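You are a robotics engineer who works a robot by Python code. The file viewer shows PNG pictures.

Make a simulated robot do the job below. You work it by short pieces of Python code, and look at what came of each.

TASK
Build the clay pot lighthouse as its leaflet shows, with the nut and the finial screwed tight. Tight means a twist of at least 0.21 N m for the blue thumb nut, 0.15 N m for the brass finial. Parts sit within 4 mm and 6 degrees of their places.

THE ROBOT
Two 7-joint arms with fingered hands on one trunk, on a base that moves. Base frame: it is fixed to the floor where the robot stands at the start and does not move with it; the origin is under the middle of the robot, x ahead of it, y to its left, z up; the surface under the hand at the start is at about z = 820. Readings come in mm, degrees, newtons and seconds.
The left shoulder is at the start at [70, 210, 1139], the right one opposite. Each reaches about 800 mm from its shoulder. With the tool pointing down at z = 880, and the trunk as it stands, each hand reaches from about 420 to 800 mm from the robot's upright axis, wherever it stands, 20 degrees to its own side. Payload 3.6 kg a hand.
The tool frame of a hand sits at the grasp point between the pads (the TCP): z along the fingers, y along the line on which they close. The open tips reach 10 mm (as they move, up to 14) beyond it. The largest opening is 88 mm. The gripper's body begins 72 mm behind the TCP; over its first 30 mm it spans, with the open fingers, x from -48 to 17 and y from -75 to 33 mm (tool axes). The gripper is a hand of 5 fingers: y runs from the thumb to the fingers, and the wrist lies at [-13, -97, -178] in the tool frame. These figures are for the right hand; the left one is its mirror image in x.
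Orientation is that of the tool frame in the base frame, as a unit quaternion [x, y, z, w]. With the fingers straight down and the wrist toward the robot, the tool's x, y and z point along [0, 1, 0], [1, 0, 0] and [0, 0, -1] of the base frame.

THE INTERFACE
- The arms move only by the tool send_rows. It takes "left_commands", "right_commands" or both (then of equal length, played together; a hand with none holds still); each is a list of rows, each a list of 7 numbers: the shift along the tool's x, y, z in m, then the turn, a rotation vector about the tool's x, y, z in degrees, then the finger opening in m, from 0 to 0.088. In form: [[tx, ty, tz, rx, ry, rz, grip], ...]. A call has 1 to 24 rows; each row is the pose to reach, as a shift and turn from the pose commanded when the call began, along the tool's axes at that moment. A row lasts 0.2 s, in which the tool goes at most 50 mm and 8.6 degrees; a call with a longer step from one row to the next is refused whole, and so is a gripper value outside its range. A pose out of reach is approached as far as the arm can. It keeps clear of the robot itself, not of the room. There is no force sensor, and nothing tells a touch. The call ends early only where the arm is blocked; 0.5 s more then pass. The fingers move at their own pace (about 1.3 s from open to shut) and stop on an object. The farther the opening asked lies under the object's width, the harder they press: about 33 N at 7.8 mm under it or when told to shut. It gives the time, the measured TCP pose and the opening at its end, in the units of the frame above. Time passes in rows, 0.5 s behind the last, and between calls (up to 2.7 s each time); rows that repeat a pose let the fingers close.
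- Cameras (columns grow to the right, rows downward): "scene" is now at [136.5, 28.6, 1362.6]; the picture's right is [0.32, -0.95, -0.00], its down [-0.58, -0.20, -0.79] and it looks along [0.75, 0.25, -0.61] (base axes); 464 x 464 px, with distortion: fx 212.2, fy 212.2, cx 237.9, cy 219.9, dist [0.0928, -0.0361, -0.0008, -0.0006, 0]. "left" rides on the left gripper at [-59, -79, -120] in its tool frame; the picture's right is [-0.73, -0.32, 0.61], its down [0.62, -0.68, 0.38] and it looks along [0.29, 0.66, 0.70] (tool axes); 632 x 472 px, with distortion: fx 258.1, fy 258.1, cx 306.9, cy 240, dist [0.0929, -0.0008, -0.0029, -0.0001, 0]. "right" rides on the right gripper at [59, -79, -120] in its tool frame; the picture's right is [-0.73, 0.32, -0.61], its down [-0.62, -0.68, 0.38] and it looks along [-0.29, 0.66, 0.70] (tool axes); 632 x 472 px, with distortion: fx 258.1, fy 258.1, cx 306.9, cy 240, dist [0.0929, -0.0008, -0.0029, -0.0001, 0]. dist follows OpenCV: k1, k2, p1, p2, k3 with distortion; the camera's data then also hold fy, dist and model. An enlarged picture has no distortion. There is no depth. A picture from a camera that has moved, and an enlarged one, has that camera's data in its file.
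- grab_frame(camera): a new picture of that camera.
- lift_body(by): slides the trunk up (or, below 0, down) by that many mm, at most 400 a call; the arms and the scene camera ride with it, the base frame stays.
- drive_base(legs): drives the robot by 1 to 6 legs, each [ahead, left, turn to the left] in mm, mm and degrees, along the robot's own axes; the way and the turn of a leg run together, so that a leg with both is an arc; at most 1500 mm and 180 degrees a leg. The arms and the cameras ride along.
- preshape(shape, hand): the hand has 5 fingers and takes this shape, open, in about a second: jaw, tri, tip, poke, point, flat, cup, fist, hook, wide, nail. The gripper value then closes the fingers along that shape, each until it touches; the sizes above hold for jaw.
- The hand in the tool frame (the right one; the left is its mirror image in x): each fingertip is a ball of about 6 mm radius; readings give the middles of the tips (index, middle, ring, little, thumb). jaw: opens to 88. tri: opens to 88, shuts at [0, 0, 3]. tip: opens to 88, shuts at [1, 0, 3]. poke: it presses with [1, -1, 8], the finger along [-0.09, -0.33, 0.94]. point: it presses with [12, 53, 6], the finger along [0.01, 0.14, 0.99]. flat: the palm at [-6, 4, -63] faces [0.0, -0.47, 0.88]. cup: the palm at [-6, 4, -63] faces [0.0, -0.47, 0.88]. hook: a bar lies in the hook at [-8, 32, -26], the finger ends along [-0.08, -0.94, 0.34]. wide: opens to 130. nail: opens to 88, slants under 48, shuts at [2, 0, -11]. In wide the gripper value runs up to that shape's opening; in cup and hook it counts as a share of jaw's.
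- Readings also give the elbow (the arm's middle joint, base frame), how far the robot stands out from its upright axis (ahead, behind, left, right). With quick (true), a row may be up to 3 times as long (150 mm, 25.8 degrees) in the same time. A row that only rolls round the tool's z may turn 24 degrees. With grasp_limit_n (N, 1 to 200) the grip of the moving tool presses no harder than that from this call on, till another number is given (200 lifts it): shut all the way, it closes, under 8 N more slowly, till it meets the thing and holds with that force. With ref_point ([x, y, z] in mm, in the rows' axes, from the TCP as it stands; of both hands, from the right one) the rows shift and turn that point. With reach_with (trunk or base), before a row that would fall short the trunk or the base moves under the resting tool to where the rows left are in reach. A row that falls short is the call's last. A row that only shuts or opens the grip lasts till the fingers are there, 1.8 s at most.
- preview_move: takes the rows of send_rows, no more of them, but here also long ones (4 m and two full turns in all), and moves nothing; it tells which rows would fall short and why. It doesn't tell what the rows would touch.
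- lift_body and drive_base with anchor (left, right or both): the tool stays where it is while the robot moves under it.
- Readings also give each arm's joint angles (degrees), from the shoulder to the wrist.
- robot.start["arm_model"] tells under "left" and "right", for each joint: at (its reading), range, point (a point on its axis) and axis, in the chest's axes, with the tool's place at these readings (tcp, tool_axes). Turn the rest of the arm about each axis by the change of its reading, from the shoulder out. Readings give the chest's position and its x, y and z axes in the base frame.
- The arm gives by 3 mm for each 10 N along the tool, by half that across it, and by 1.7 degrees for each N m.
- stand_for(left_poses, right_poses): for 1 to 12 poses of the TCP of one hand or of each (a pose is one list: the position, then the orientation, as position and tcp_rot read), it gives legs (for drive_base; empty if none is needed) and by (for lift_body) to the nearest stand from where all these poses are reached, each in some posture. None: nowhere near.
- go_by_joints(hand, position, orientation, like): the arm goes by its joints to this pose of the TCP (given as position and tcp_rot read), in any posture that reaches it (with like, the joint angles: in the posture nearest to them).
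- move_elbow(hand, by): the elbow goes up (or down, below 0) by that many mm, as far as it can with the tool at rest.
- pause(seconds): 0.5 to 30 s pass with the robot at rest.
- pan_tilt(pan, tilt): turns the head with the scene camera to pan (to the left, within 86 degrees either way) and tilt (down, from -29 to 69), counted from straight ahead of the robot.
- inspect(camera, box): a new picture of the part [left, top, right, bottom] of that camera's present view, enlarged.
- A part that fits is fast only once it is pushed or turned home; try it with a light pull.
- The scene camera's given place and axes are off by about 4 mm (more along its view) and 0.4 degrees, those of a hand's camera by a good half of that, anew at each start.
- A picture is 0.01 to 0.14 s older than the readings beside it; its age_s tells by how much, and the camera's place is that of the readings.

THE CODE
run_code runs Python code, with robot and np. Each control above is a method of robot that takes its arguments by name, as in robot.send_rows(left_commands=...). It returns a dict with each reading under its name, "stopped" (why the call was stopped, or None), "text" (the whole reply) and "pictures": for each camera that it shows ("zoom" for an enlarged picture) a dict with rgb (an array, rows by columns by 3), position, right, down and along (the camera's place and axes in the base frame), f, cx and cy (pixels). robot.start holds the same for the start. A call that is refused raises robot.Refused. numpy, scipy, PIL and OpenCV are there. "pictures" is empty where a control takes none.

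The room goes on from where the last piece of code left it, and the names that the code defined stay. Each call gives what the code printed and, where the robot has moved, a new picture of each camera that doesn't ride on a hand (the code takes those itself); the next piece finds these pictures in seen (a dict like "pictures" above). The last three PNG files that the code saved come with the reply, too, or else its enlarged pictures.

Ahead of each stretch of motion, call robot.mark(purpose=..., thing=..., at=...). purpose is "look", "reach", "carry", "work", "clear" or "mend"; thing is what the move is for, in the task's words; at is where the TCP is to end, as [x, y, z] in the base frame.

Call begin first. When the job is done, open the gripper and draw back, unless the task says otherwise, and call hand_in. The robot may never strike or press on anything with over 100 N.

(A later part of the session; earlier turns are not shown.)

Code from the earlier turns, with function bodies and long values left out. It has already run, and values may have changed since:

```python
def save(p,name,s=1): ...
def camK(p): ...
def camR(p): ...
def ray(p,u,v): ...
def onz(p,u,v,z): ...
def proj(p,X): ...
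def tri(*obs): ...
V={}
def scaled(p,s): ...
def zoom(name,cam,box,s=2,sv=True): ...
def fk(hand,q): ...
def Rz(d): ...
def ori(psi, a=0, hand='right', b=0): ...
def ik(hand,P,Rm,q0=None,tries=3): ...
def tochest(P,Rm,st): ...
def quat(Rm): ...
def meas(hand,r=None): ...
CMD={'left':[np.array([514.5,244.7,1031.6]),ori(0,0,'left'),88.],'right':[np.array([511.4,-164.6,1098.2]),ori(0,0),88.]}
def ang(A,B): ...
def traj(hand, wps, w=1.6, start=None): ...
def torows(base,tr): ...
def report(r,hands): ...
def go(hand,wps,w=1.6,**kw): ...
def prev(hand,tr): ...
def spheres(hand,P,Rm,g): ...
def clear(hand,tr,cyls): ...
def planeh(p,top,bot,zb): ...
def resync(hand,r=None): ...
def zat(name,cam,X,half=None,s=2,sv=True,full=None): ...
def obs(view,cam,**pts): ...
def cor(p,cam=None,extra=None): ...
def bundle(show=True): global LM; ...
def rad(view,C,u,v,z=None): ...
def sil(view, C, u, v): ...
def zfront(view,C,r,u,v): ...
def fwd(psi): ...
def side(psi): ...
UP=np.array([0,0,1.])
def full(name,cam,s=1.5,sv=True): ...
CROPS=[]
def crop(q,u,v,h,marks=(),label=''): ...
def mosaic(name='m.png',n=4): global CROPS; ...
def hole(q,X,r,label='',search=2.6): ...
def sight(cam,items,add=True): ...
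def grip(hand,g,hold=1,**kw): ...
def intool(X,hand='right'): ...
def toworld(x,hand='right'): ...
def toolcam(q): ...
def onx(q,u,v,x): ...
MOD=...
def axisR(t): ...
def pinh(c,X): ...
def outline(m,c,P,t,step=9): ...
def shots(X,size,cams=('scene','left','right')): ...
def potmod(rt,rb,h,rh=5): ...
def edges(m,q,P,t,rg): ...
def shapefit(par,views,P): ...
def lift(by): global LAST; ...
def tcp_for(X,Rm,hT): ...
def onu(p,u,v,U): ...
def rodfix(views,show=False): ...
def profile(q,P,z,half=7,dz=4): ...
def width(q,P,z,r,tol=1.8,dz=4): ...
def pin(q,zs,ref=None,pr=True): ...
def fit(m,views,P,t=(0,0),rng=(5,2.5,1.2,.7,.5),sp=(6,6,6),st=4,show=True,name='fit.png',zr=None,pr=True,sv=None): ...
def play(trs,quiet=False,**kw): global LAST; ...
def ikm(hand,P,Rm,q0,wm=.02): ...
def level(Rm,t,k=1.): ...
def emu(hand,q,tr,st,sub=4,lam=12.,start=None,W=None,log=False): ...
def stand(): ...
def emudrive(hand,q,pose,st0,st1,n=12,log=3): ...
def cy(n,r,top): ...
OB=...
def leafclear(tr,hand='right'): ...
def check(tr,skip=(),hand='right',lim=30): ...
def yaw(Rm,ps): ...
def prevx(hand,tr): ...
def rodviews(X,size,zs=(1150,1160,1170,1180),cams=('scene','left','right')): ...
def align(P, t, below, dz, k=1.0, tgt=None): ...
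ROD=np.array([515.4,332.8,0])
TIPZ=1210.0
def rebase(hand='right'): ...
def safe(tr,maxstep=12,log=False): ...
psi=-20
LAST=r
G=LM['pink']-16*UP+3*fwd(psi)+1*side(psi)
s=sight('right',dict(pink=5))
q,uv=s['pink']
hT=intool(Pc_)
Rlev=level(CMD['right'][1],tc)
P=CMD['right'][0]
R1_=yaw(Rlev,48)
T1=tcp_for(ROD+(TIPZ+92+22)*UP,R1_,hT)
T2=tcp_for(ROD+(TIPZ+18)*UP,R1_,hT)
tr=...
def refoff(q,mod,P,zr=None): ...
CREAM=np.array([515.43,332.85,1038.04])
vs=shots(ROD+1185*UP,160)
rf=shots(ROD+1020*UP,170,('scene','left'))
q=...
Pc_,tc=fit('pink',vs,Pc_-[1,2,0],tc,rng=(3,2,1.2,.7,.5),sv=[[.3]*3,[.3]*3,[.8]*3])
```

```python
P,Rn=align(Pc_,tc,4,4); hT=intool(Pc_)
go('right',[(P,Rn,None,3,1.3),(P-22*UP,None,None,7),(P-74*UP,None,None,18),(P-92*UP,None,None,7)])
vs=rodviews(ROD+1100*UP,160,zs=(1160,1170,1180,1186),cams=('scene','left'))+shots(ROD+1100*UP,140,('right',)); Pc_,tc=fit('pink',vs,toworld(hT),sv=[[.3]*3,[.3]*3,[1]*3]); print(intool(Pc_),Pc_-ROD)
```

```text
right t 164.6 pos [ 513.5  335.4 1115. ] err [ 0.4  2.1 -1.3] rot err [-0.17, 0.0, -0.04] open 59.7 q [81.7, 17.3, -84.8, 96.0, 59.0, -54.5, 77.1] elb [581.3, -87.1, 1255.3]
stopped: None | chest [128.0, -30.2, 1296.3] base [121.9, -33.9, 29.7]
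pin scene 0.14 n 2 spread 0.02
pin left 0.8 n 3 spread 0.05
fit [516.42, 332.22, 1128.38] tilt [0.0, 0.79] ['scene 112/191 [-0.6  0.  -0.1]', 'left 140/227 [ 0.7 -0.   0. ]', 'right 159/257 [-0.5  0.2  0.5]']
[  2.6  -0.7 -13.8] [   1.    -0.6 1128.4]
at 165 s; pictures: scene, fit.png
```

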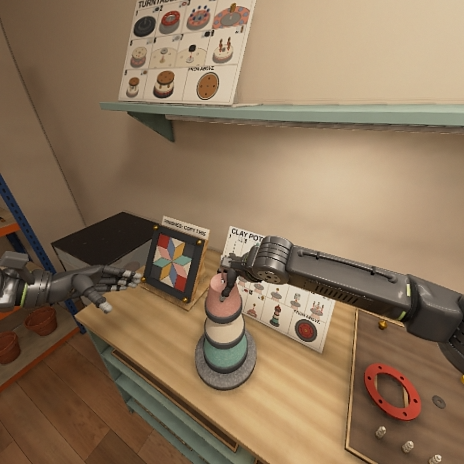

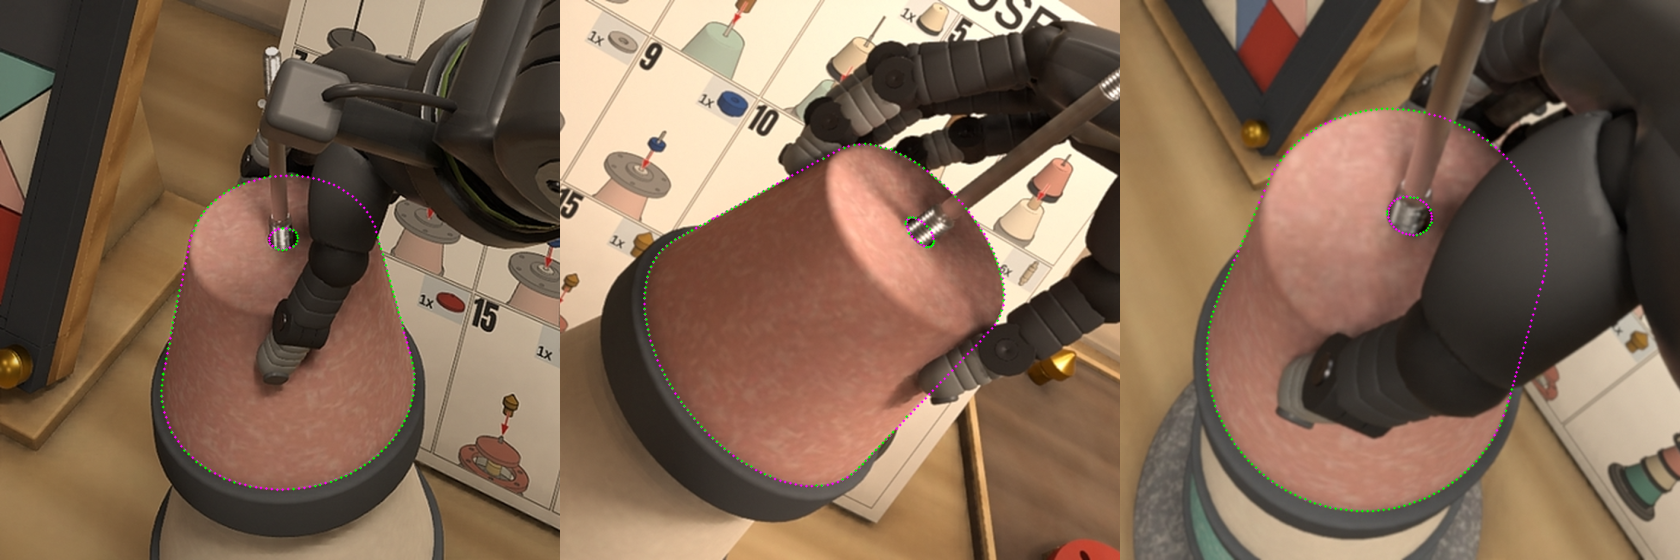

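```python
hT=intool(Pc_); P,Rn=align(Pc_,tc,4,8); D=Pc_[2]-1107.8-8
go('right',[(P,Rn,None,8,1.5),(P-D*UP,None,None,4)])
vs=shots(ROD+1070*UP,150); Pc_,tc=fit('pink',vs,toworld(hT)); print(intool(Pc_),hT); assert Pc_[2]<1111
del OB['sp2']; OB['tower3']=(*ROD[:2],36,820,1109); OB['tower2']=(*ROD[:2],51,820,1040); rebase()
robot.mark(purpose='clear',thing='pink pot',at=list(CMD['right'][0]-90*fwd(48)))
grip('right',88)
P=CMD['right'][0]
tr=traj('right',[(P-15*fwd(48)+24*UP,None,None,18),(P-85*fwd(48)-30*side(48)+25*UP,None,None,35),((730,-60,1060),ori(0,25),88),((830,-290,1020),ori(-45,20),88)]); check(tr); o=emu('right',LAST['right_joint angles'],tr,stand(),log=4)
dS=Rz(11)@np.array([20,-85,0]); st2=(121.9+dS[0],-33.9+dS[1],29.7,1197); print(st2)
s_=[tr[-1][0]+dS-100*UP,tr[-1][1],88]; Gg=np.array([955.1,-463.1,847]); t2=traj('right',[(Gg+50*UP,ori(-50,20),60),(Gg,None,None,15)],start=s_); o=emu('right',o[-1][0],t2,st2,start=s_,log=4)
s_=list(t2[-1]); t3=traj('right',[(Gg+60*UP,None,None,15),((850,-150,930),ori(-15,20),None,35),((660,90,1080),ori(20,20),None,35),((570,240,1235),ori(40,20),None,35),(ROD+1235*UP,ori(48,20),None,25),(ROD+1113*UP,None,None)],start=s_); print('carry'); emu('right',o[-1][0],t3,st2,start=s_,log=4);
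```

```text
right t 166.2 pos [ 513.2  333.9 1097.1] err [0.9 0.1 1.4] rot err [-0.13, 0.03, -0.25] open 60.0 q [80.0, 17.1, -86.5, 95.8, 56.0, -53.0, 78.1] elb [577.7, -89.0, 1245.9]
stopped: None | chest [127.0, -29.7, 1297.6] base [121.9, -33.9, 29.7]
fit [515.48, 332.0, 1110.07] tilt [0.08, -0.21] ['scene 145/185 [-1.  -0.   0.1]', 'left 167/251 [ 1.5  0.2 -0.5]', 'right 160/252 [-0.5 -0.1  0.2]']
[  3.5  -0.  -12.8] [  2.6  -0.7 -13.8]
opening 87.8 tips [[5.7, 50.4, 2.7], [-9.0, 50.7, 3.5], [-22.9, 50.1, -0.4], [-36.5, 48.0, -16.0], [0.0, -51.0, 0.2]] pos err [-2.2  2.1 -0.9]
near: {'rod': 17, 'tower3': 7} leaflet/wall (67, 163) floor 178
   [ 80.  18. -86.  96.  57. -53.  78.] err 0 step 1 [ 575.  -93. 1250.]
   [ 81.  35. -84. 108.  62. -53.  73.] err 0 step 6 [ 590. -183. 1261.]
   [ 77.  59. -84. 121.  51. -55.  86.] err 0 step 6 [ 562. -311. 1259.]
   [ 72.  78. -85. 121.  45. -51.  93.] err 0 step 4 [ 507. -395. 1272.]
   [ 69.  87. -86. 112.  41. -53. 105.] err 0 step 3 [ 471. -428. 1284.]
   [ 68.  87. -87.  96.  43. -56. 112.] err 0 step 2 [ 472. -428. 1282.]
   [ 68.  87. -87.  96.  43. -56. 112.] err 0 step 2 [ 472. -428. 1282.]
(np.float64(157.7513082759596), np.float64(-113.52213068552055), 29.7, 1197)
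   [ 68.  86. -87.  93.  43. -55. 111.] err 0 step 3 [ 511. -505. 1180.]
   [ 66.  73. -88.  55.  59. -40.  90.] err 0 step 8 [ 555. -458. 1152.]
   [ 62.  69. -89.  48.  60. -34.  91.] err 0 step 1 [ 563. -441. 1132.]
   [ 62.  69. -89.  48.  60. -34.  91.] err 0 step 1 [ 563. -441. 1132.]
carry
   [ 62.  69. -89.  49.  60. -35.  91.] err 0 step 1 [ 562. -443. 1134.]
   [ 68.  75. -87.  60.  58. -43.  90.] err 0 step 4 [ 549. -466. 1159.]
   [ 70.  78. -87.  85.  47. -49.  99.] err 0 step 5 [ 540. -477. 1167.]
   [ 71.  72. -87.  98.  43. -56. 100.] err 0 step 2 [ 561. -452. 1161.]
   [ 76.  66. -85. 110.  44. -64.  98.] err 0 step 3 [ 582. -423. 1164.]
   [ 83.  55. -83. 118.  51. -73.  95.] err 0 step 3 [ 609. -369. 1178.]
   [ 91.  39. -79. 114.  60. -78.  91.] err 0 step 4 [ 628. -283. 1208.]
   [100.  21. -74.  97.  71. -81.  80.] err 0 step 5 [ 613. -190. 1259.]
   [105.   2. -72.  75.  76. -78.  68.] err 0 step 5 [ 568. -105. 1288.]
   [ 99.  -5. -77.  71.  71. -70.  68.] err 0 step 5 [ 553.  -69. 1252.]
   [ 94.  -3. -81.  75.  66. -67.  71.] err 0 step 1 [ 561.  -72. 1226.]
at 168 s; pictures: scene, fit.png
```

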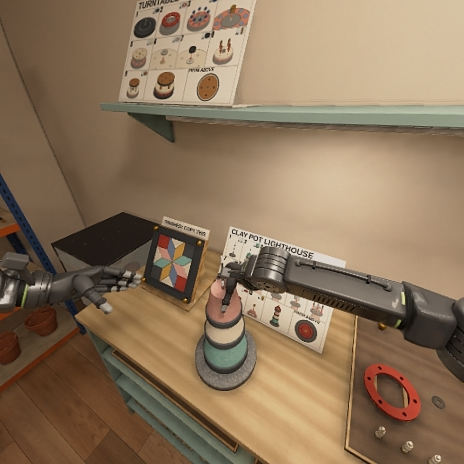

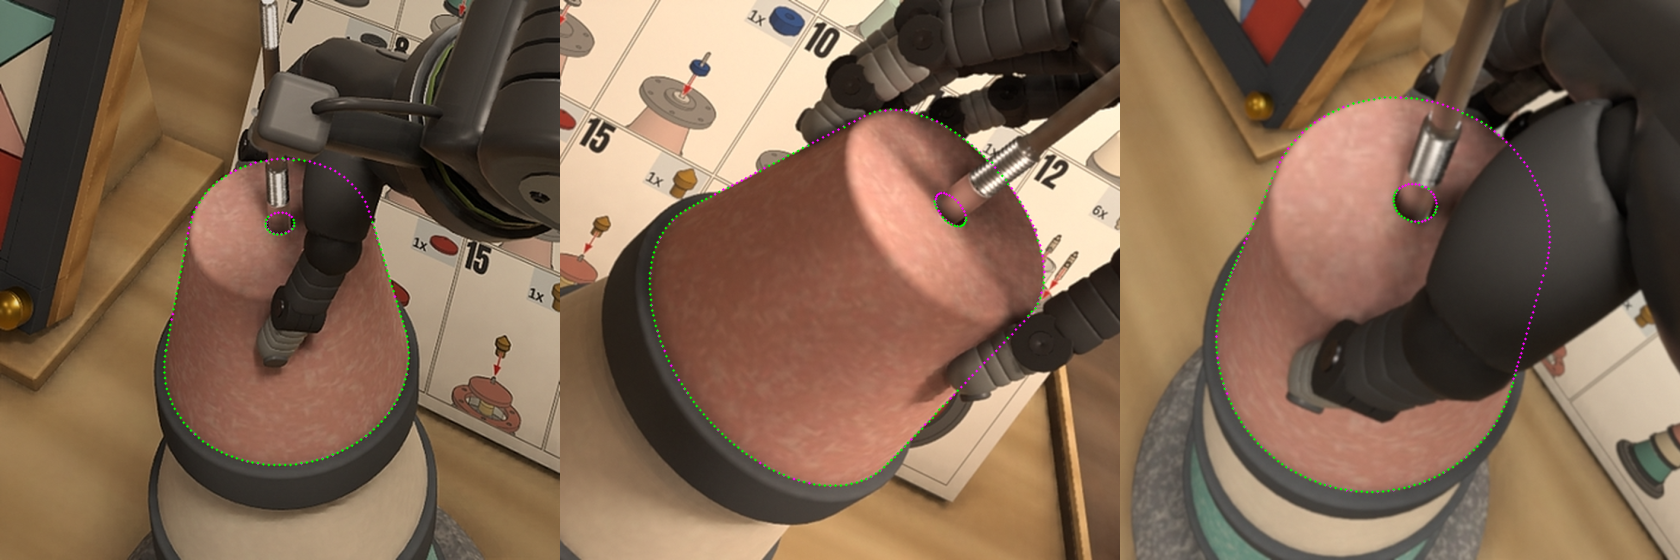

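```python
tr=traj('right',[(P-15*fwd(48)+24*UP,None,None,18),(P-85*fwd(48)-30*side(48)+25*UP,None,None,35),((730,-60,1070),ori(0,25),88),((860,-340,1030),ori(-48,20),88)]); safe(tr)
robot.mark(purpose='reach',thing='gallery disc',at=[955,-463,847])
play({'right':tr})
vs=shots(ROD+1070*UP,150,('scene','left')); PINK,tc=fit('pink',vs,ROD+1109*UP,show=False)
r=robot.drive_base(legs=[[-8,-87,0]],anchor='left'); LAST=r; print('cut' in r['text'],r['stopped']); resync('right'); resync('left')
lift(-100)
r=robot.preshape(shape='nail',hand='right'); LAST=r; CMD['right'][2]=88; print(r['right_opening'],r['right_fingertips']); report(r,['left'])
full('a','right'); full('b','left');
```

```text
emu step 6.4 err 0.0 end [ 69.  86. -87.  85.  49. -52. 104.]
22 rows; every row is in reach
right t 173.3 pos [ 856.5 -341.1 1030.3] err [-3.5 -1.1  0.3] rot err [0.08, -0.18, -0.24] open 87.8 q [61.0, 86.8, -78.9, 85.9, 47.8, -52.1, 104.6] elb [481.7, -424.8, 1283.3]
stopped: None | chest [126.5, -33.3, 1299.6] base [121.9, -33.9, 29.7]
fit [514.51, 332.43, 1110.21] tilt [-0.09, 0.05] ['scene 163/188 [-0.1 -0.9  0.6]', 'left 206/251 [ 0.   0.5 -0.4]']
False None
dz [('left', array([  0.5,   0.1, -99.9])), ('right', array([   1.3,   -0.1, -101. ]))]
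right t 177.7 pos [ 892.5 -418.3  928.9] err [ 1.3 -0.1 -1. ] rot err [0.04, -0.11, -0.01] open 87.8 q [60.5, 86.8, -78.4, 86.0, 47.7, -52.1, 104.6] elb [515.1, -502.6, 1182.9]
stopped: None | chest [162.6, -113.1, 1199.9] base [160.0, -113.8, 30.0]
86.3 [[0.0, 47.8, 1.2], [-8.0, -3.6, -38.3], [-21.2, -6.3, -44.2], [-31.9, -8.5, -46.2], [0.0, -51.0, 0.2]]
left t 178.6 pos [ 336.3  431.6 1083.6] err [ 0.6  0.1 -0.2] rot err [0.0, 0.0, 0.0] open 87.6 q [116.2, 104.0, -116.3, 102.6, 138.7, -54.4, 18.6] elb [-67.7, 349.7, 1166.2]
stopped: None | chest [162.7, -113.0, 1200.1] base [160.0, -113.8, 30.0]
at 179 s; pictures: scene, a.png, b.png
```

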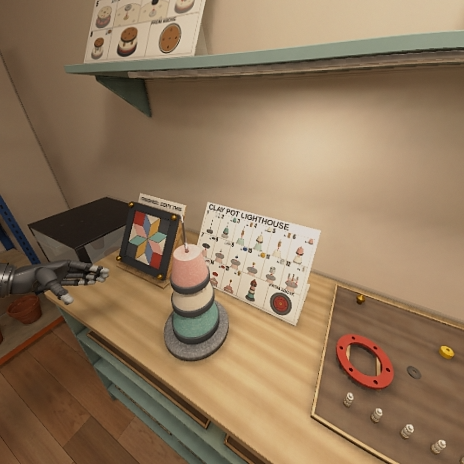

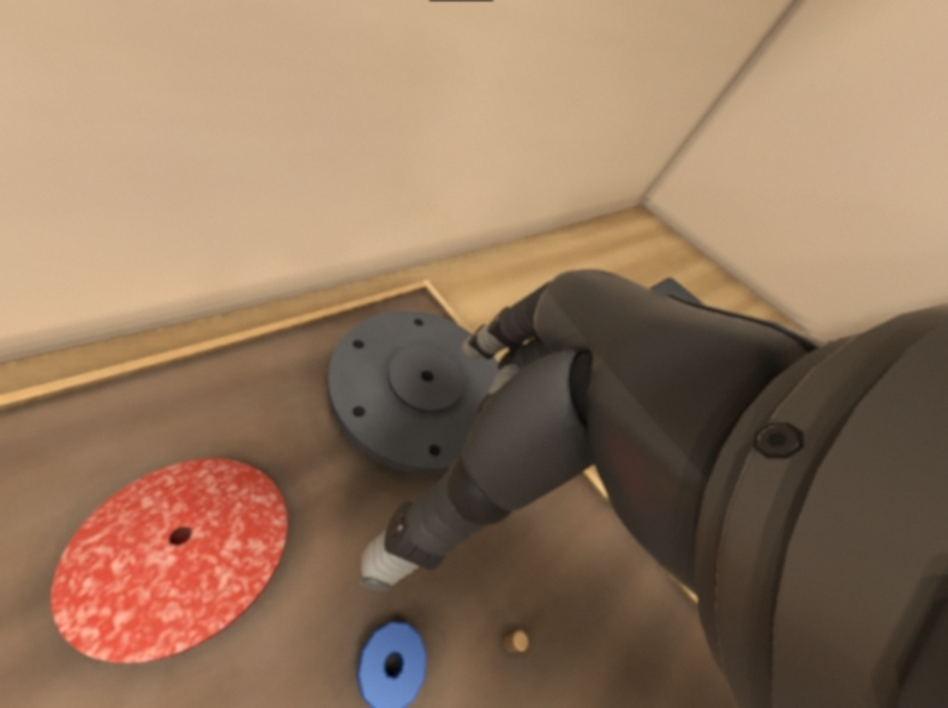

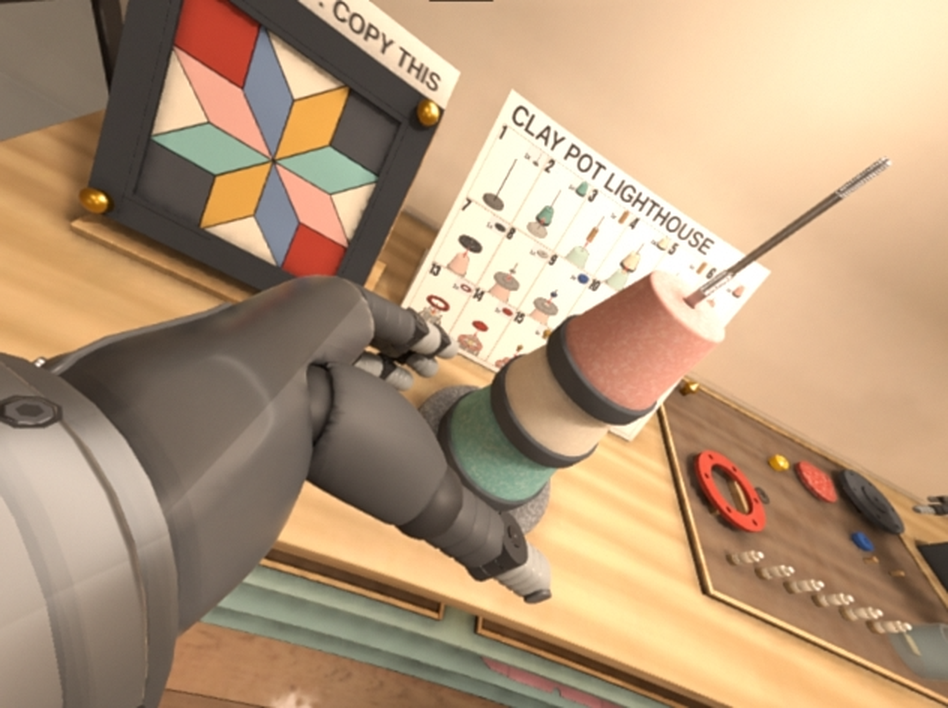

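```python
sight('right',dict(gal=4.8,g1=3.7,g4=3.7,g5=3.7,g6=3.7,roof=3.6)); mosaic(); bundle(show=['gal','g1','g4','g5','g6','roof','nut'])
psi=-50; Gg=LM['gal']*[1,1,0]+[0,0,872]
go('right',[(Gg,ori(psi,20),56,25)]); print(LAST['right_fingertips'])
zat('a','right',toworld([0,0,-5]),110); zat('b','left',Gg-8*UP);
```

```text
rms px 0.49 worst [('finial', 't2', [1.0, 2.0]), ('finial', 's1', [2.0, 2.0]), ('finial', 'r1', [1.0, -2.0]), ('peg', 'h1', [-2.0, -1.0])]
scene [-2.22, -0.01, 3.38, 0.3, 0.06, 0.12] +- [1.01, 0.98, 1.05, 0.09, 0.09, 0.08]
left [-0.07, -0.61, 0.26, 0.14, 0.02, -0.36] +- [1.17, 0.96, 0.99, 0.1, 0.08, 0.1]
right [2.3, 2.72, -4.34, 0.11, 0.23, 0.1] +- [0.56, 0.65, 1.01, 0.07, 0.07, 0.06]
g1 [1002.1 -479.8  853.7] +- [1.  0.8 1.1]
g4 [ 906.  -446.5  853.8] +- [0.8 0.7 1. ]
g5 [ 944.6 -413.2  853.6] +- [0.9 0.7 1. ]
g6 [ 992.7 -429.9  853.6] +- [1.  0.7 1.1]
gal [ 954.  -463.1  857.8] +- [0.9 0.7 1. ]
nut [ 826.  -390.   843.7] +- [0.8 0.7 1.1]
roof [ 910.3 -325.5  857.5] +- [0.8 0.6 1. ]
right t 180.4 pos [ 956.3 -464.   871.7] err [ 2.3 -0.9 -0.3] rot err [-0.04, 0.02, -0.12] open 56.4 q [57.8, 71.1, -78.1, 51.7, 57.5, -38.9, 88.0] elb [562.8, -447.2, 1142.0]
stopped: None | chest [162.9, -113.0, 1200.0] base [160.0, -113.8, 30.0]
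[[0.3, 34.0, -5.7], [-7.5, -3.3, -39.4], [-20.8, -5.4, -45.6], [-30.3, -7.3, -52.1], [-0.2, -35.3, -6.0]]
at 180 s; pictures: scene, m.png, a.png, b.png
```

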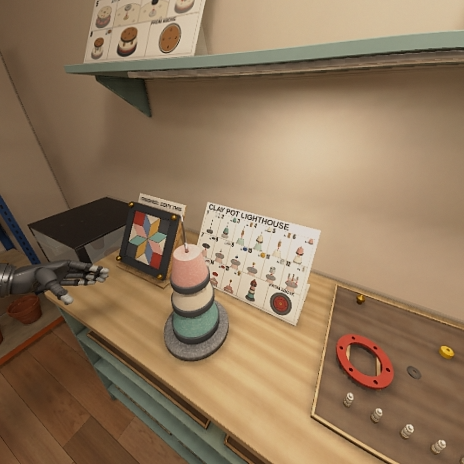

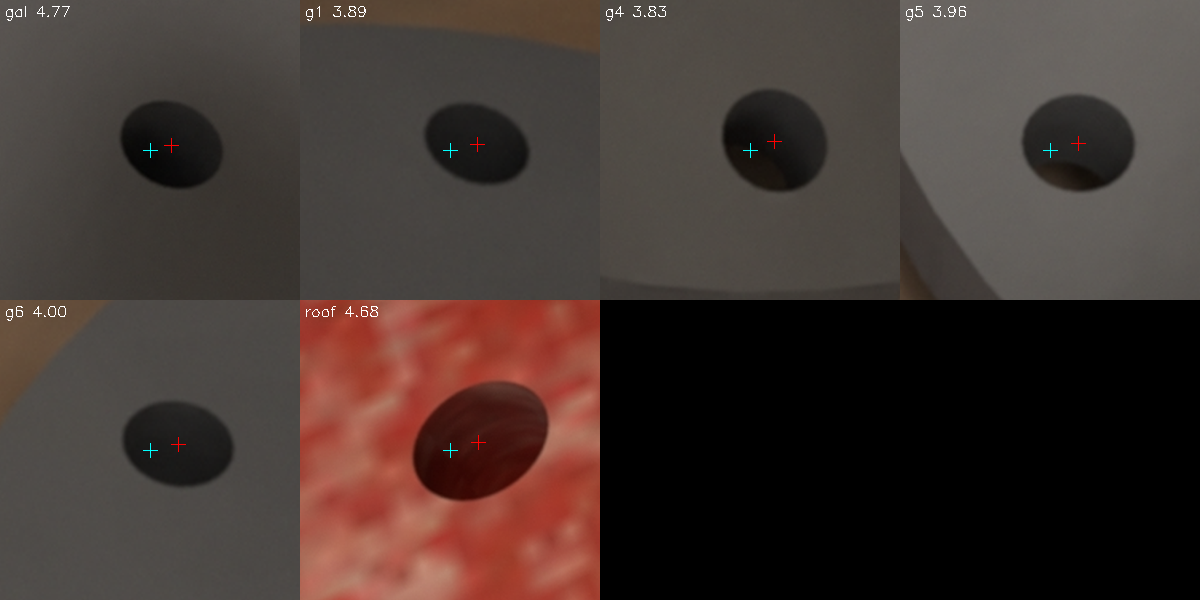

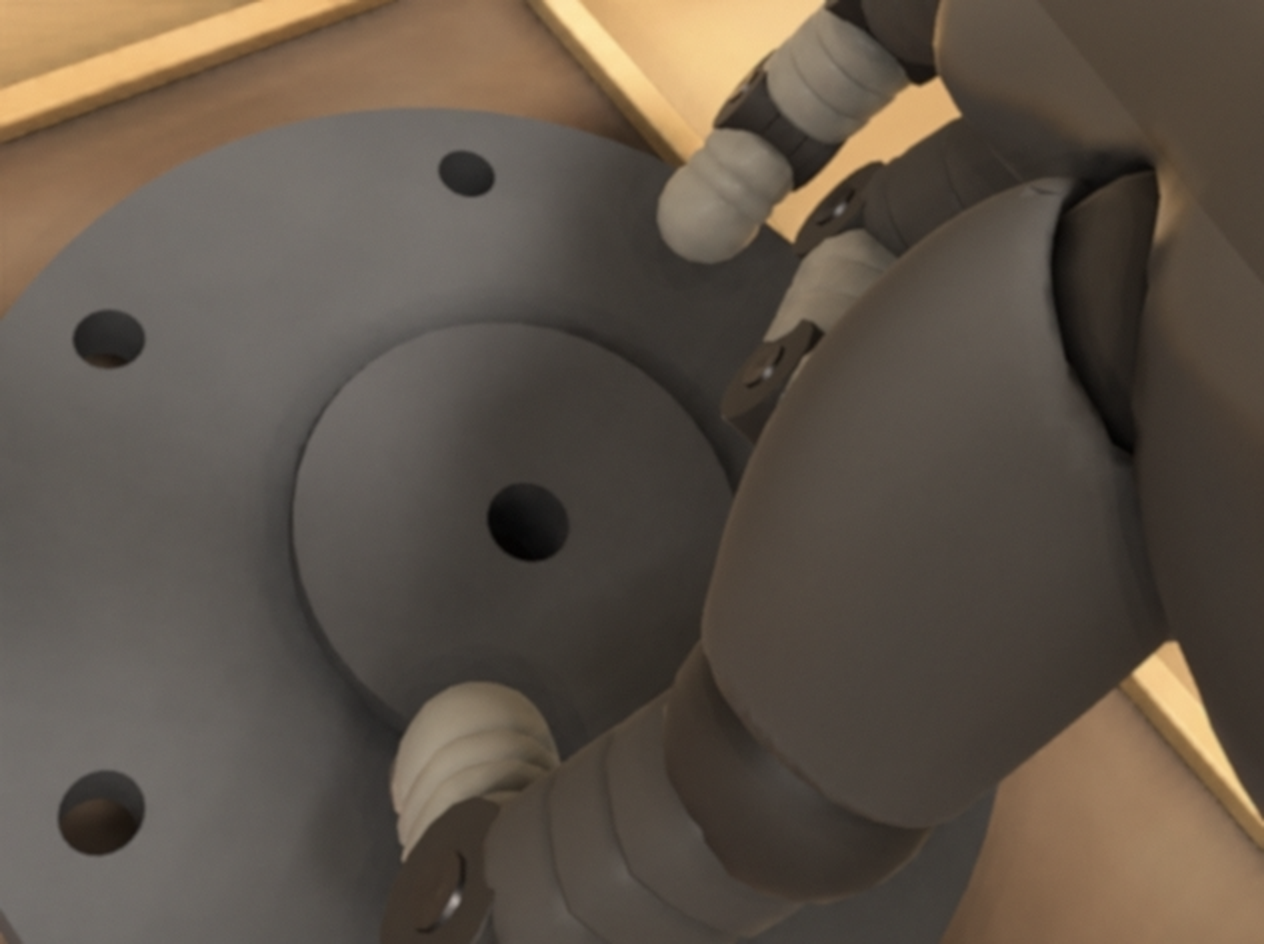

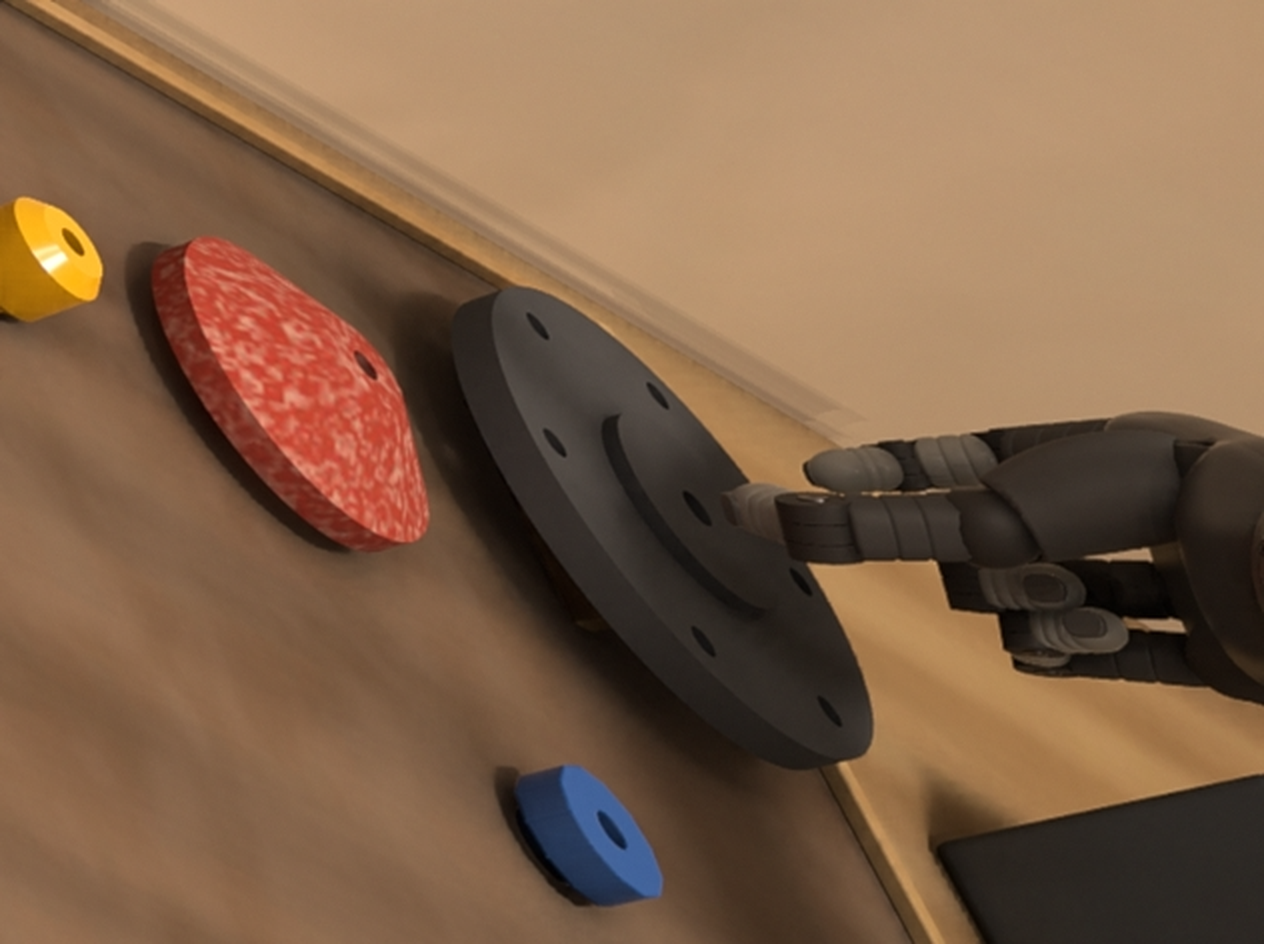

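```python
obs('a','right',gal=(528,521),g1=(467,173),g6=(109,338),g5=(101,812))
obs('b','left',gal=(697,508),g6=(538,325),g5=(554,442),g1=(657,395),g4=(703,641),g3=(830,711),roof=(365,364),nut=(612,829),lamp=(72,241))
KK=bundle(show=['gal','g1','g4','g5','g6','roof','nut','lamp'])
ca,cb=cor(V['a']),cor(V['b'])
print('tips in a',proj(ca,[toworld(LAST['right_fingertips'][i]) for i in(0,4)]),'in b',proj(cb,[toworld(LAST['right_fingertips'][i]) for i in(0,4)]),'gal in b',proj(cb,LM['gal']))
X,e=tri((ca,705,212),(cb,830,470)); print('index ball',intool(X),e)
X,e=tri((ca,478,765),(cb,752,510)); print('thumb ball',intool(X),e)
print('gal in tool',intool(LM['gal']))
```

```text
rms px 0.49 worst [('finial', 't2', [1.0, 2.0]), ('finial', 's1', [2.0, 2.0]), ('peg', 'h1', [-2.0, -1.0]), ('lamp', 'f', [-0.0, -2.0])]
scene [-1.63, 0.51, 4.73, 0.3, 0.0, 0.11] +- [0.98, 0.96, 0.98, 0.09, 0.09, 0.08]
left [-0.38, -0.13, 0.8, 0.17, -0.06, -0.35] +- [1.13, 0.93, 0.96, 0.09, 0.07, 0.09]
right [2.41, 3.23, -2.71, 0.15, 0.2, 0.09] +- [0.55, 0.63, 0.89, 0.07, 0.07, 0.06]
g1 [1003.9 -480.3  851.9] +- [0.8 0.7 0.9]
g4 [ 907.4 -446.9  852. ] +- [0.7 0.6 0.9]
g5 [ 946.1 -413.5  851.8] +- [0.7 0.6 0.9]
g6 [ 994.3 -430.2  851.9] +- [0.8 0.7 0.9]
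gal [ 955.6 -463.6  856. ] +- [0.7 0.7 0.9]
lamp [ 886.3 -227.4  849.9] +- [0.7 0.6 0.9]
nut [ 827.1 -390.4  842.2] +- [0.7 0.6 0.9]
roof [ 911.5 -325.8  855.8] +- [0.7 0.6 0.9]
tips in a [[706.  212. ]
 [472.8 768. ]] in b [[823.9 465.4]
 [747.5 504.1]] gal in b [[686.8 504.7]]
index ball [ 0.  33.4 -6.4] [0.7, 0.7]
thumb ball [ -1.1 -34.8  -6.1] [0.5, 0.5]
gal in tool [-5.6 -0.7 14.7]
at 180 s; pictures: none, as the robot has not moved
```

```python
rebase(); Rm=meas('right')[1]; tipm=np.array([0,-.6,-6.3])
T=np.array([*LM['gal'][:2],856.0])-Rm@tipm
go('right',[(T+6*UP,None,56,9),(T,None,None,3)]); print(LAST['right_fingertips'],[toworld(LAST['right_fingertips'][i])-LM['gal'] for i in(0,4)])
zat('a','right',toworld([0,0,-5]),110); zat('b','left',LM['gal']);
```

```text
right t 181.8 pos [ 956.7 -462.4  854. ] err [-1.   0.3  3.9] rot err [0.11, -0.05, -0.1] open 56.0 q [56.0, 68.1, -78.0, 47.2, 58.2, -36.4, 87.4] elb [569.2, -439.3, 1127.6]
stopped: None | chest [163.3, -111.3, 1201.1] base [160.0, -113.8, 30.0]
[[0.3, 34.0, -5.7], [-8.3, -2.9, -38.7], [-20.8, -5.4, -45.6], [-30.3, -7.3, -52.1], [0.8, -34.5, -7.1]] [array([ 21.6, -26. ,   3.5]), array([-22.4,  26.6,   5. ])]
at 182 s; pictures: scene, a.png, b.png
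```

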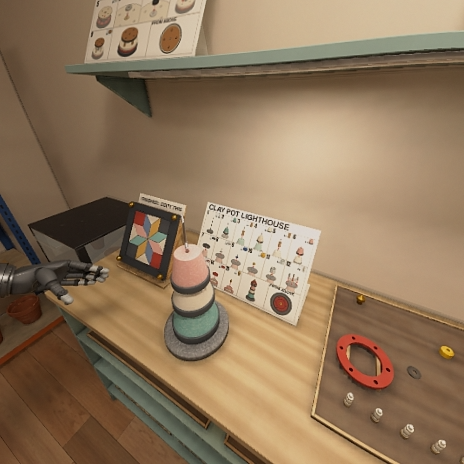

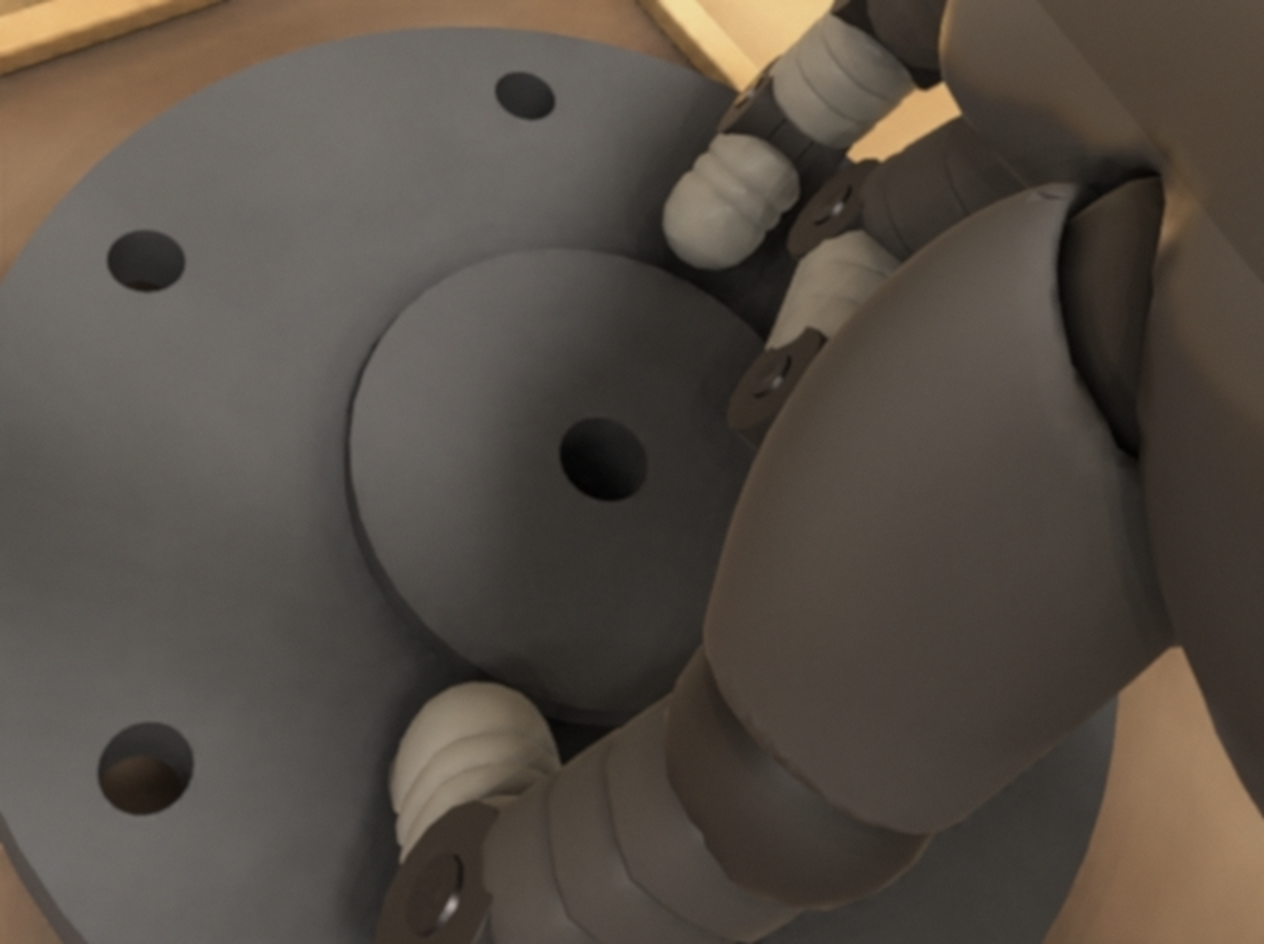

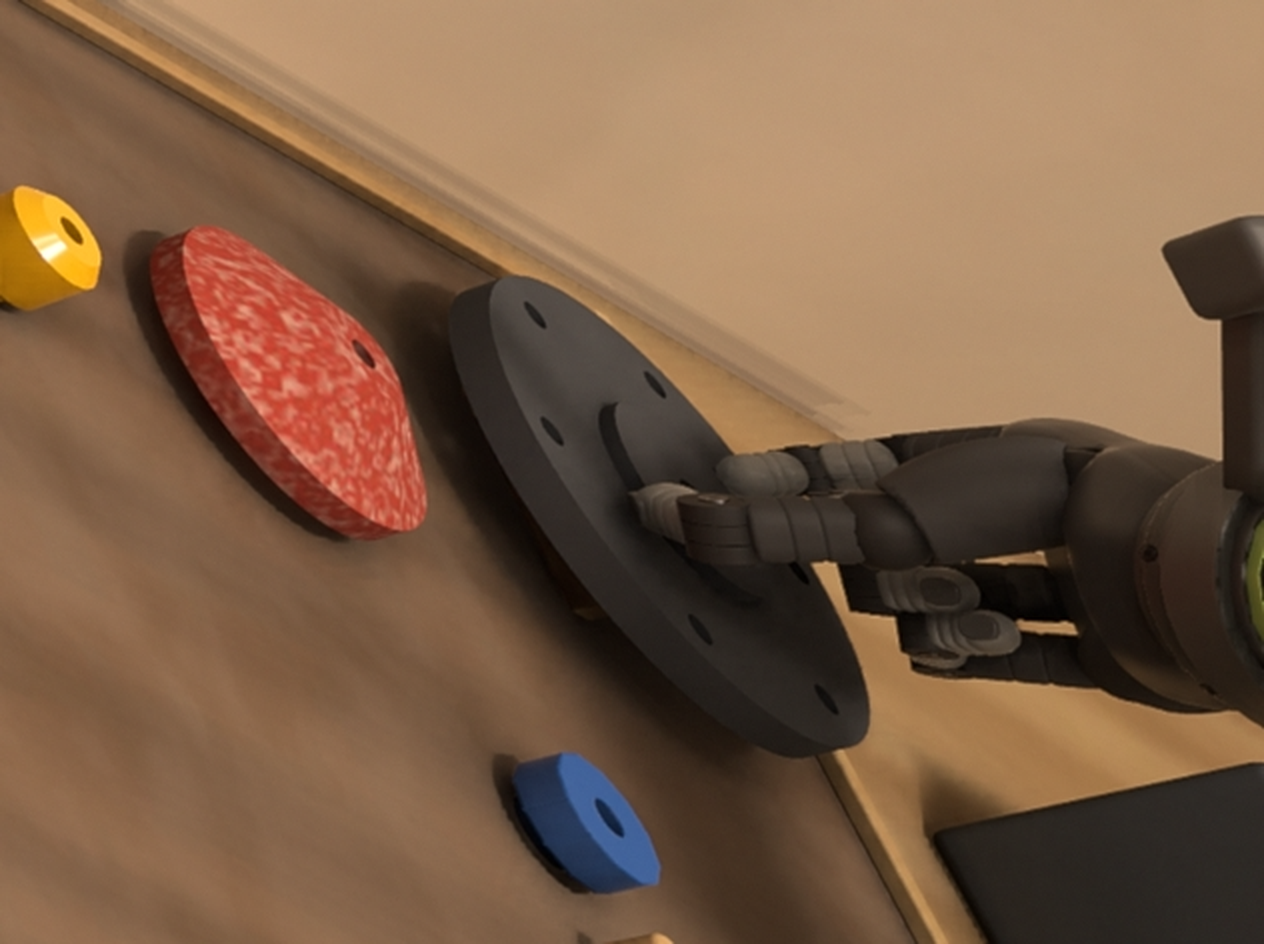

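```python
grip('right',0,grasp_limit_n=12)
hT=intool(LM['gal']); print(hT)
robot.mark(purpose='carry',thing='gallery disc',at=[515,333,1122])
go('right',[(CMD['right'][0]+12*UP,None,None,4)]); print(LAST['right_fingertips'])
th0=np.degrees(np.arctan2(*(LM['g1']-LM['gal'])[1::-1]))
MOD['gal']=dict(pieces=[[(62,-4),(62,-14)]],circ=[(4.8,0),(25.5,0)]+[(3.75,-4,51.2*np.cos(a),51.2*np.sin(a)) for a in np.radians(np.arange(6)*60)])
vs=shots(toworld(hT),150,('left','right')); Pg,tg=fit('gal',vs,toworld(hT),(0,0,th0)); print(intool(Pg),LM['gal'])
```

```text
opening 43.5 tips [[0.2, 27.5, -11.1], [-8.1, -3.9, -40.8], [-20.8, -5.0, -48.0], [-30.2, -6.9, -53.3], [-0.2, -29.8, -10.3]] pos err [-0.8  0.3 -0.3]
[ 0.5  0.1 -6.4]
right t 184.2 pos [ 957.5 -462.5  862.2] err [-0.2  0.2  0.1] rot err [-0.04, 0.02, -0.12] open 43.0 q [56.7, 69.4, -77.6, 49.5, 57.3, -37.9, 88.0] elb [563.6, -443.7, 1130.0]
stopped: None | chest [164.2, -113.6, 1200.7] base [160.0, -113.8, 30.0]
[[-0.1, 27.7, -10.8], [-8.1, -1.8, -48.0], [-20.5, -4.1, -53.9], [-31.5, -4.4, -58.3], [1.2, -27.6, -10.0]]
fit [956.15, -463.22, 866.97] tilt [0.42, -0.1, -19.42] ['left 188/311 [ 1.  -0.2 -1.9]', 'right 296/600 [-0.1  0.   0.3]']
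[ 0.2 -0.3 -5. ] [ 955.6 -463.6  856. ]
at 184 s; pictures: scene, fit.png
```

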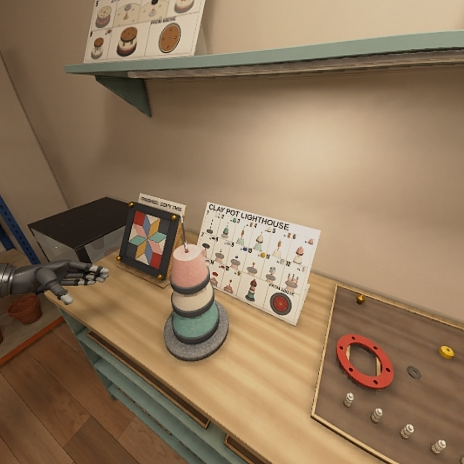

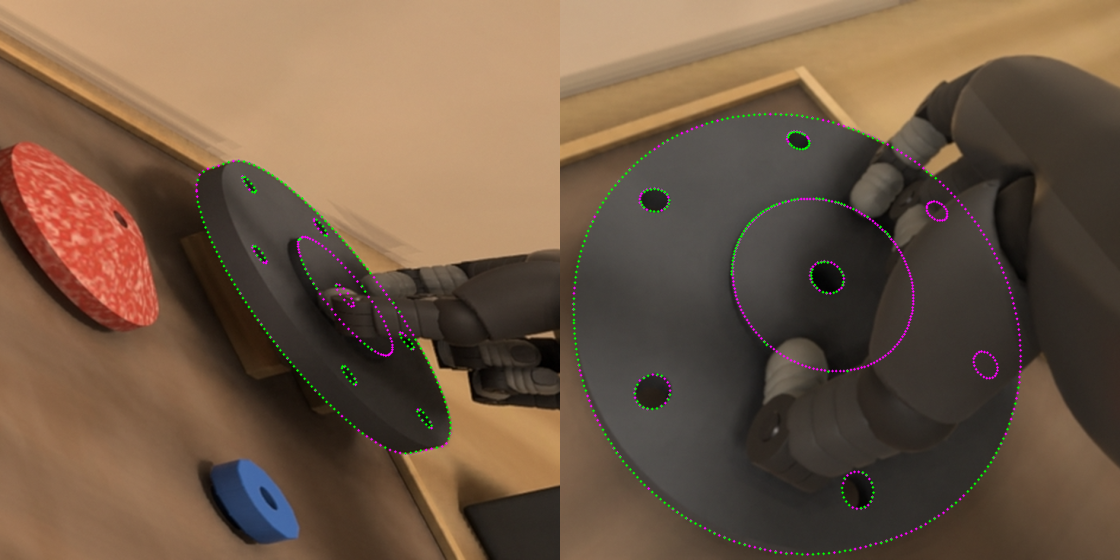

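```python
del OB['gal']; hT=intool(Pg); P=CMD['right'][0]
go('right',[(P+45*UP-10*side(0),None,None,12)],w=2)
vs=shots(toworld(hT),150,('right',)); Pg2,tg2=fit('gal',vs,toworld(hT),tg,show=False); print(intool(Pg2),hT,LAST['right_fingertips'])
Rlev=level(CMD['right'][1],tg2); R1_=Rz(120)@Rlev; T1=tcp_for(ROD+(TIPZ+14+16)*UP,R1_,hT)
tr=traj('right',[((850,-170,930),Rz(35)@Rlev,None,30,5),((670,70,1060),Rz(80)@Rlev,None,30,5),((590,225,1232),Rz(110)@Rlev,None,28,5),(T1,R1_,None,20,5)],w=3); safe(tr,log=5); check(tr)
print([(round(np.linalg.norm(p[:2]-ROD[:2])),round(p[2]-9)) for p,R,g in tr if np.linalg.norm(p[:2]-ROD[:2])<150])
```

```text
right t 185.8 pos [ 948.6 -461.7  906.2] err [ 0.9  1.  -0.9] rot err [-0.08, 0.13, -0.11] open 43.0 q [59.1, 76.3, -75.6, 60.4, 55.5, -44.3, 89.4] elb [547.9, -467.7, 1156.6]
stopped: None | chest [164.0, -113.6, 1200.7] base [160.0, -113.8, 30.0]
fit [947.16, -464.5, 912.11] tilt [0.41, -0.41, -19.37] ['right 305/601 [-0. -0.  0.]']
[-0.7  1.2 -6.5] [ 0.2 -0.3 -5. ] [[-0.1, 27.7, -10.8], [-8.5, -1.5, -49.3], [-20.5, -4.1, -53.9], [-31.5, -4.4, -58.3], [-0.3, -27.9, -9.6]]
   [ 59.  77. -76.  62.  55. -45.  90.] err 0 step 2 [ 545. -472. 1157.]
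   [ 59.  80. -76.  86.  47. -50.  97.] err 0 step 4 [ 537. -482. 1165.]
   [ 62.  73. -76. 100.  42. -57.  96.] err 0 step 2 [ 558. -457. 1153.]
   [ 68.  67. -74. 113.  47. -63.  88.] err 0 step 2 [ 579. -429. 1154.]
   [ 76.  54. -73. 117.  55. -70.  79.] err 0 step 3 [ 611. -364. 1160.]
   [ 86.  37. -70. 107.  69. -74.  66.] err 0 step 4 [ 631. -272. 1194.]
   [ 97.  17. -66.  84.  82. -77.  47.] err 0 step 5 [ 614. -170. 1248.]
   [101.  -1. -66.  64.  85. -76.  37.] err 0 step 4 [ 567.  -87. 1270.]
   [103. -11. -65.  51.  86. -74.  30.] err 0 step 1 [ 530.  -48. 1278.]
emu step 5.7 err 0.0 end [103. -11. -65.  51.  86. -74.  30.]
40 rows; every row is in reach
near: {'rod': 13} leaflet/wall (73, 102) floor 65
[(147, 1205), (127, 1217), (107, 1223), (88, 1224), (68, 1225), (48, 1225), (28, 1225), (13, 1226), (3, 1226), (1, 1226)]
at 186 s; pictures: scene, 531_zoom.png
```

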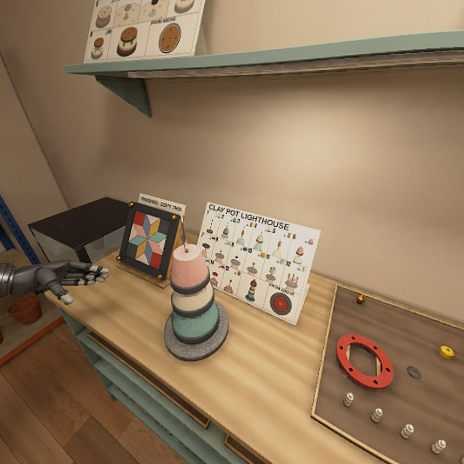

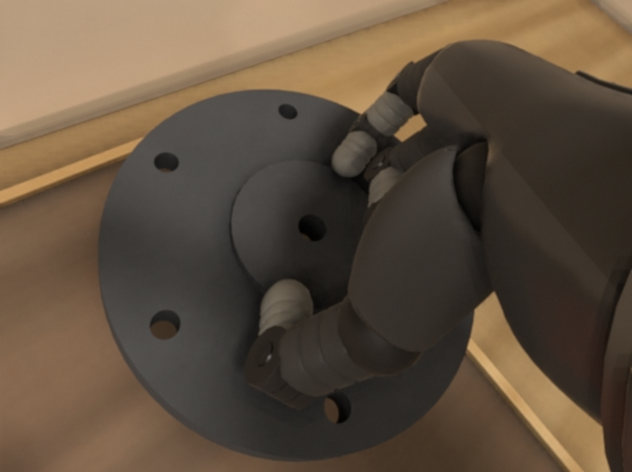

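```python
tr=traj('right',[((850,-170,925),Rz(35)@Rlev,None,32,5),((680,40,1010),Rz(75)@Rlev,None,32,5)],w=3); safe(tr); play({'right':tr})
def heldfit(mod,hT,t,size=150,cams=('right',),**k):
    vs=shots(toworld(hT),size,cams); P,t=fit(mod,vs,toworld(hT),t,**k); print('in tool',intool(P)); return P,t
Pg2,tg2=heldfit('gal',hT,(0,0,th0+75),show=False); print(LAST['right_fingertips']); assert np.linalg.norm(intool(Pg2)-hT)<3 and np.linalg.norm(tg2[:2])<4
tr=traj('right',[((590,215,1234),Rz(108)@Rlev,None,28,5),(T1,R1_,None,20,5)],w=3); safe(tr)
print([(round(np.linalg.norm(p[:2]-ROD[:2])),round(p[2]-9)) for p,R,g in tr if np.linalg.norm(p[:2]-ROD[:2])<150]); play({'right':tr})
vs=rodviews(ROD+1225*UP,170,cams=('scene','left'))+shots(toworld(hT),150,('right',)); Pg,tg=fit('gal',vs,toworld(hT),(0,0,th0+120),sv=[[.2]*3,[.2]*3,[.8]*3]); print(intool(Pg),Pg+axisR(tg)@[0,0,-14]-ROD)
```

```text
emu step 5.8 err 0.0 end [ 73.  52. -75. 119.  51. -68.  80.]
22 rows; every row is in reach
right t 191.2 pos [ 679.2   40.9 1009.9] err [-0.8  0.9 -0.1] rot err [-0.01, -0.02, 0.09] open 43.0 q [74.5, 53.0, -76.7, 119.4, 51.4, -67.1, 81.2] elb [612.9, -360.2, 1153.7]
stopped: None | chest [163.2, -110.8, 1200.4] base [160.0, -113.8, 30.0]
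fit [680.95, 40.32, 1015.28] tilt [0.56, -0.18, 56.08] ['right 261/600 [0. 0. 0.]']
in tool [ 0.6  1.3 -5.5]
[[-0.1, 27.7, -10.8], [-8.5, -1.5, -49.3], [-20.5, -4.1, -53.9], [-31.5, -4.4, -58.3], [-0.3, -27.9, -9.6]]
emu step 5.1 err 0.0 end [103. -10. -66.  52.  87. -73.  30.]
21 rows; every row is in reach
[(145, 1213), (126, 1222), (107, 1225), (87, 1225), (67, 1226), (48, 1226), (28, 1226), (13, 1226), (3, 1226), (1, 1226)]
right t 195.7 pos [ 512.6  333.5 1233.9] err [-1.5 -0.1 -1.3] rot err [-0.12, -0.11, -0.09] open 0.0 q [111.6, -6.9, -83.5, 53.6, 105.4, -64.2, 30.4] elb [533.2, -61.4, 1311.7]
stopped: None | chest [162.4, -110.1, 1199.6] base [160.0, -113.8, 30.0]
pin scene 0.12 n 4 spread 0.35
pin left 0.24 n 4 spread 0.05
fit [513.72, 332.82, 1238.63] tilt [1.63, 1.38, 102.18] ['scene 37/475 [-0. -0.  0.]', 'left 0/61 [ 0. -0. -0.]', 'right 34/602 [ 0.   0.1 -0.1]']
[ 0.4 -0.3 -4.9] [  -2.1    0.  1224.6]
at 196 s; pictures: scene, fit.png
```

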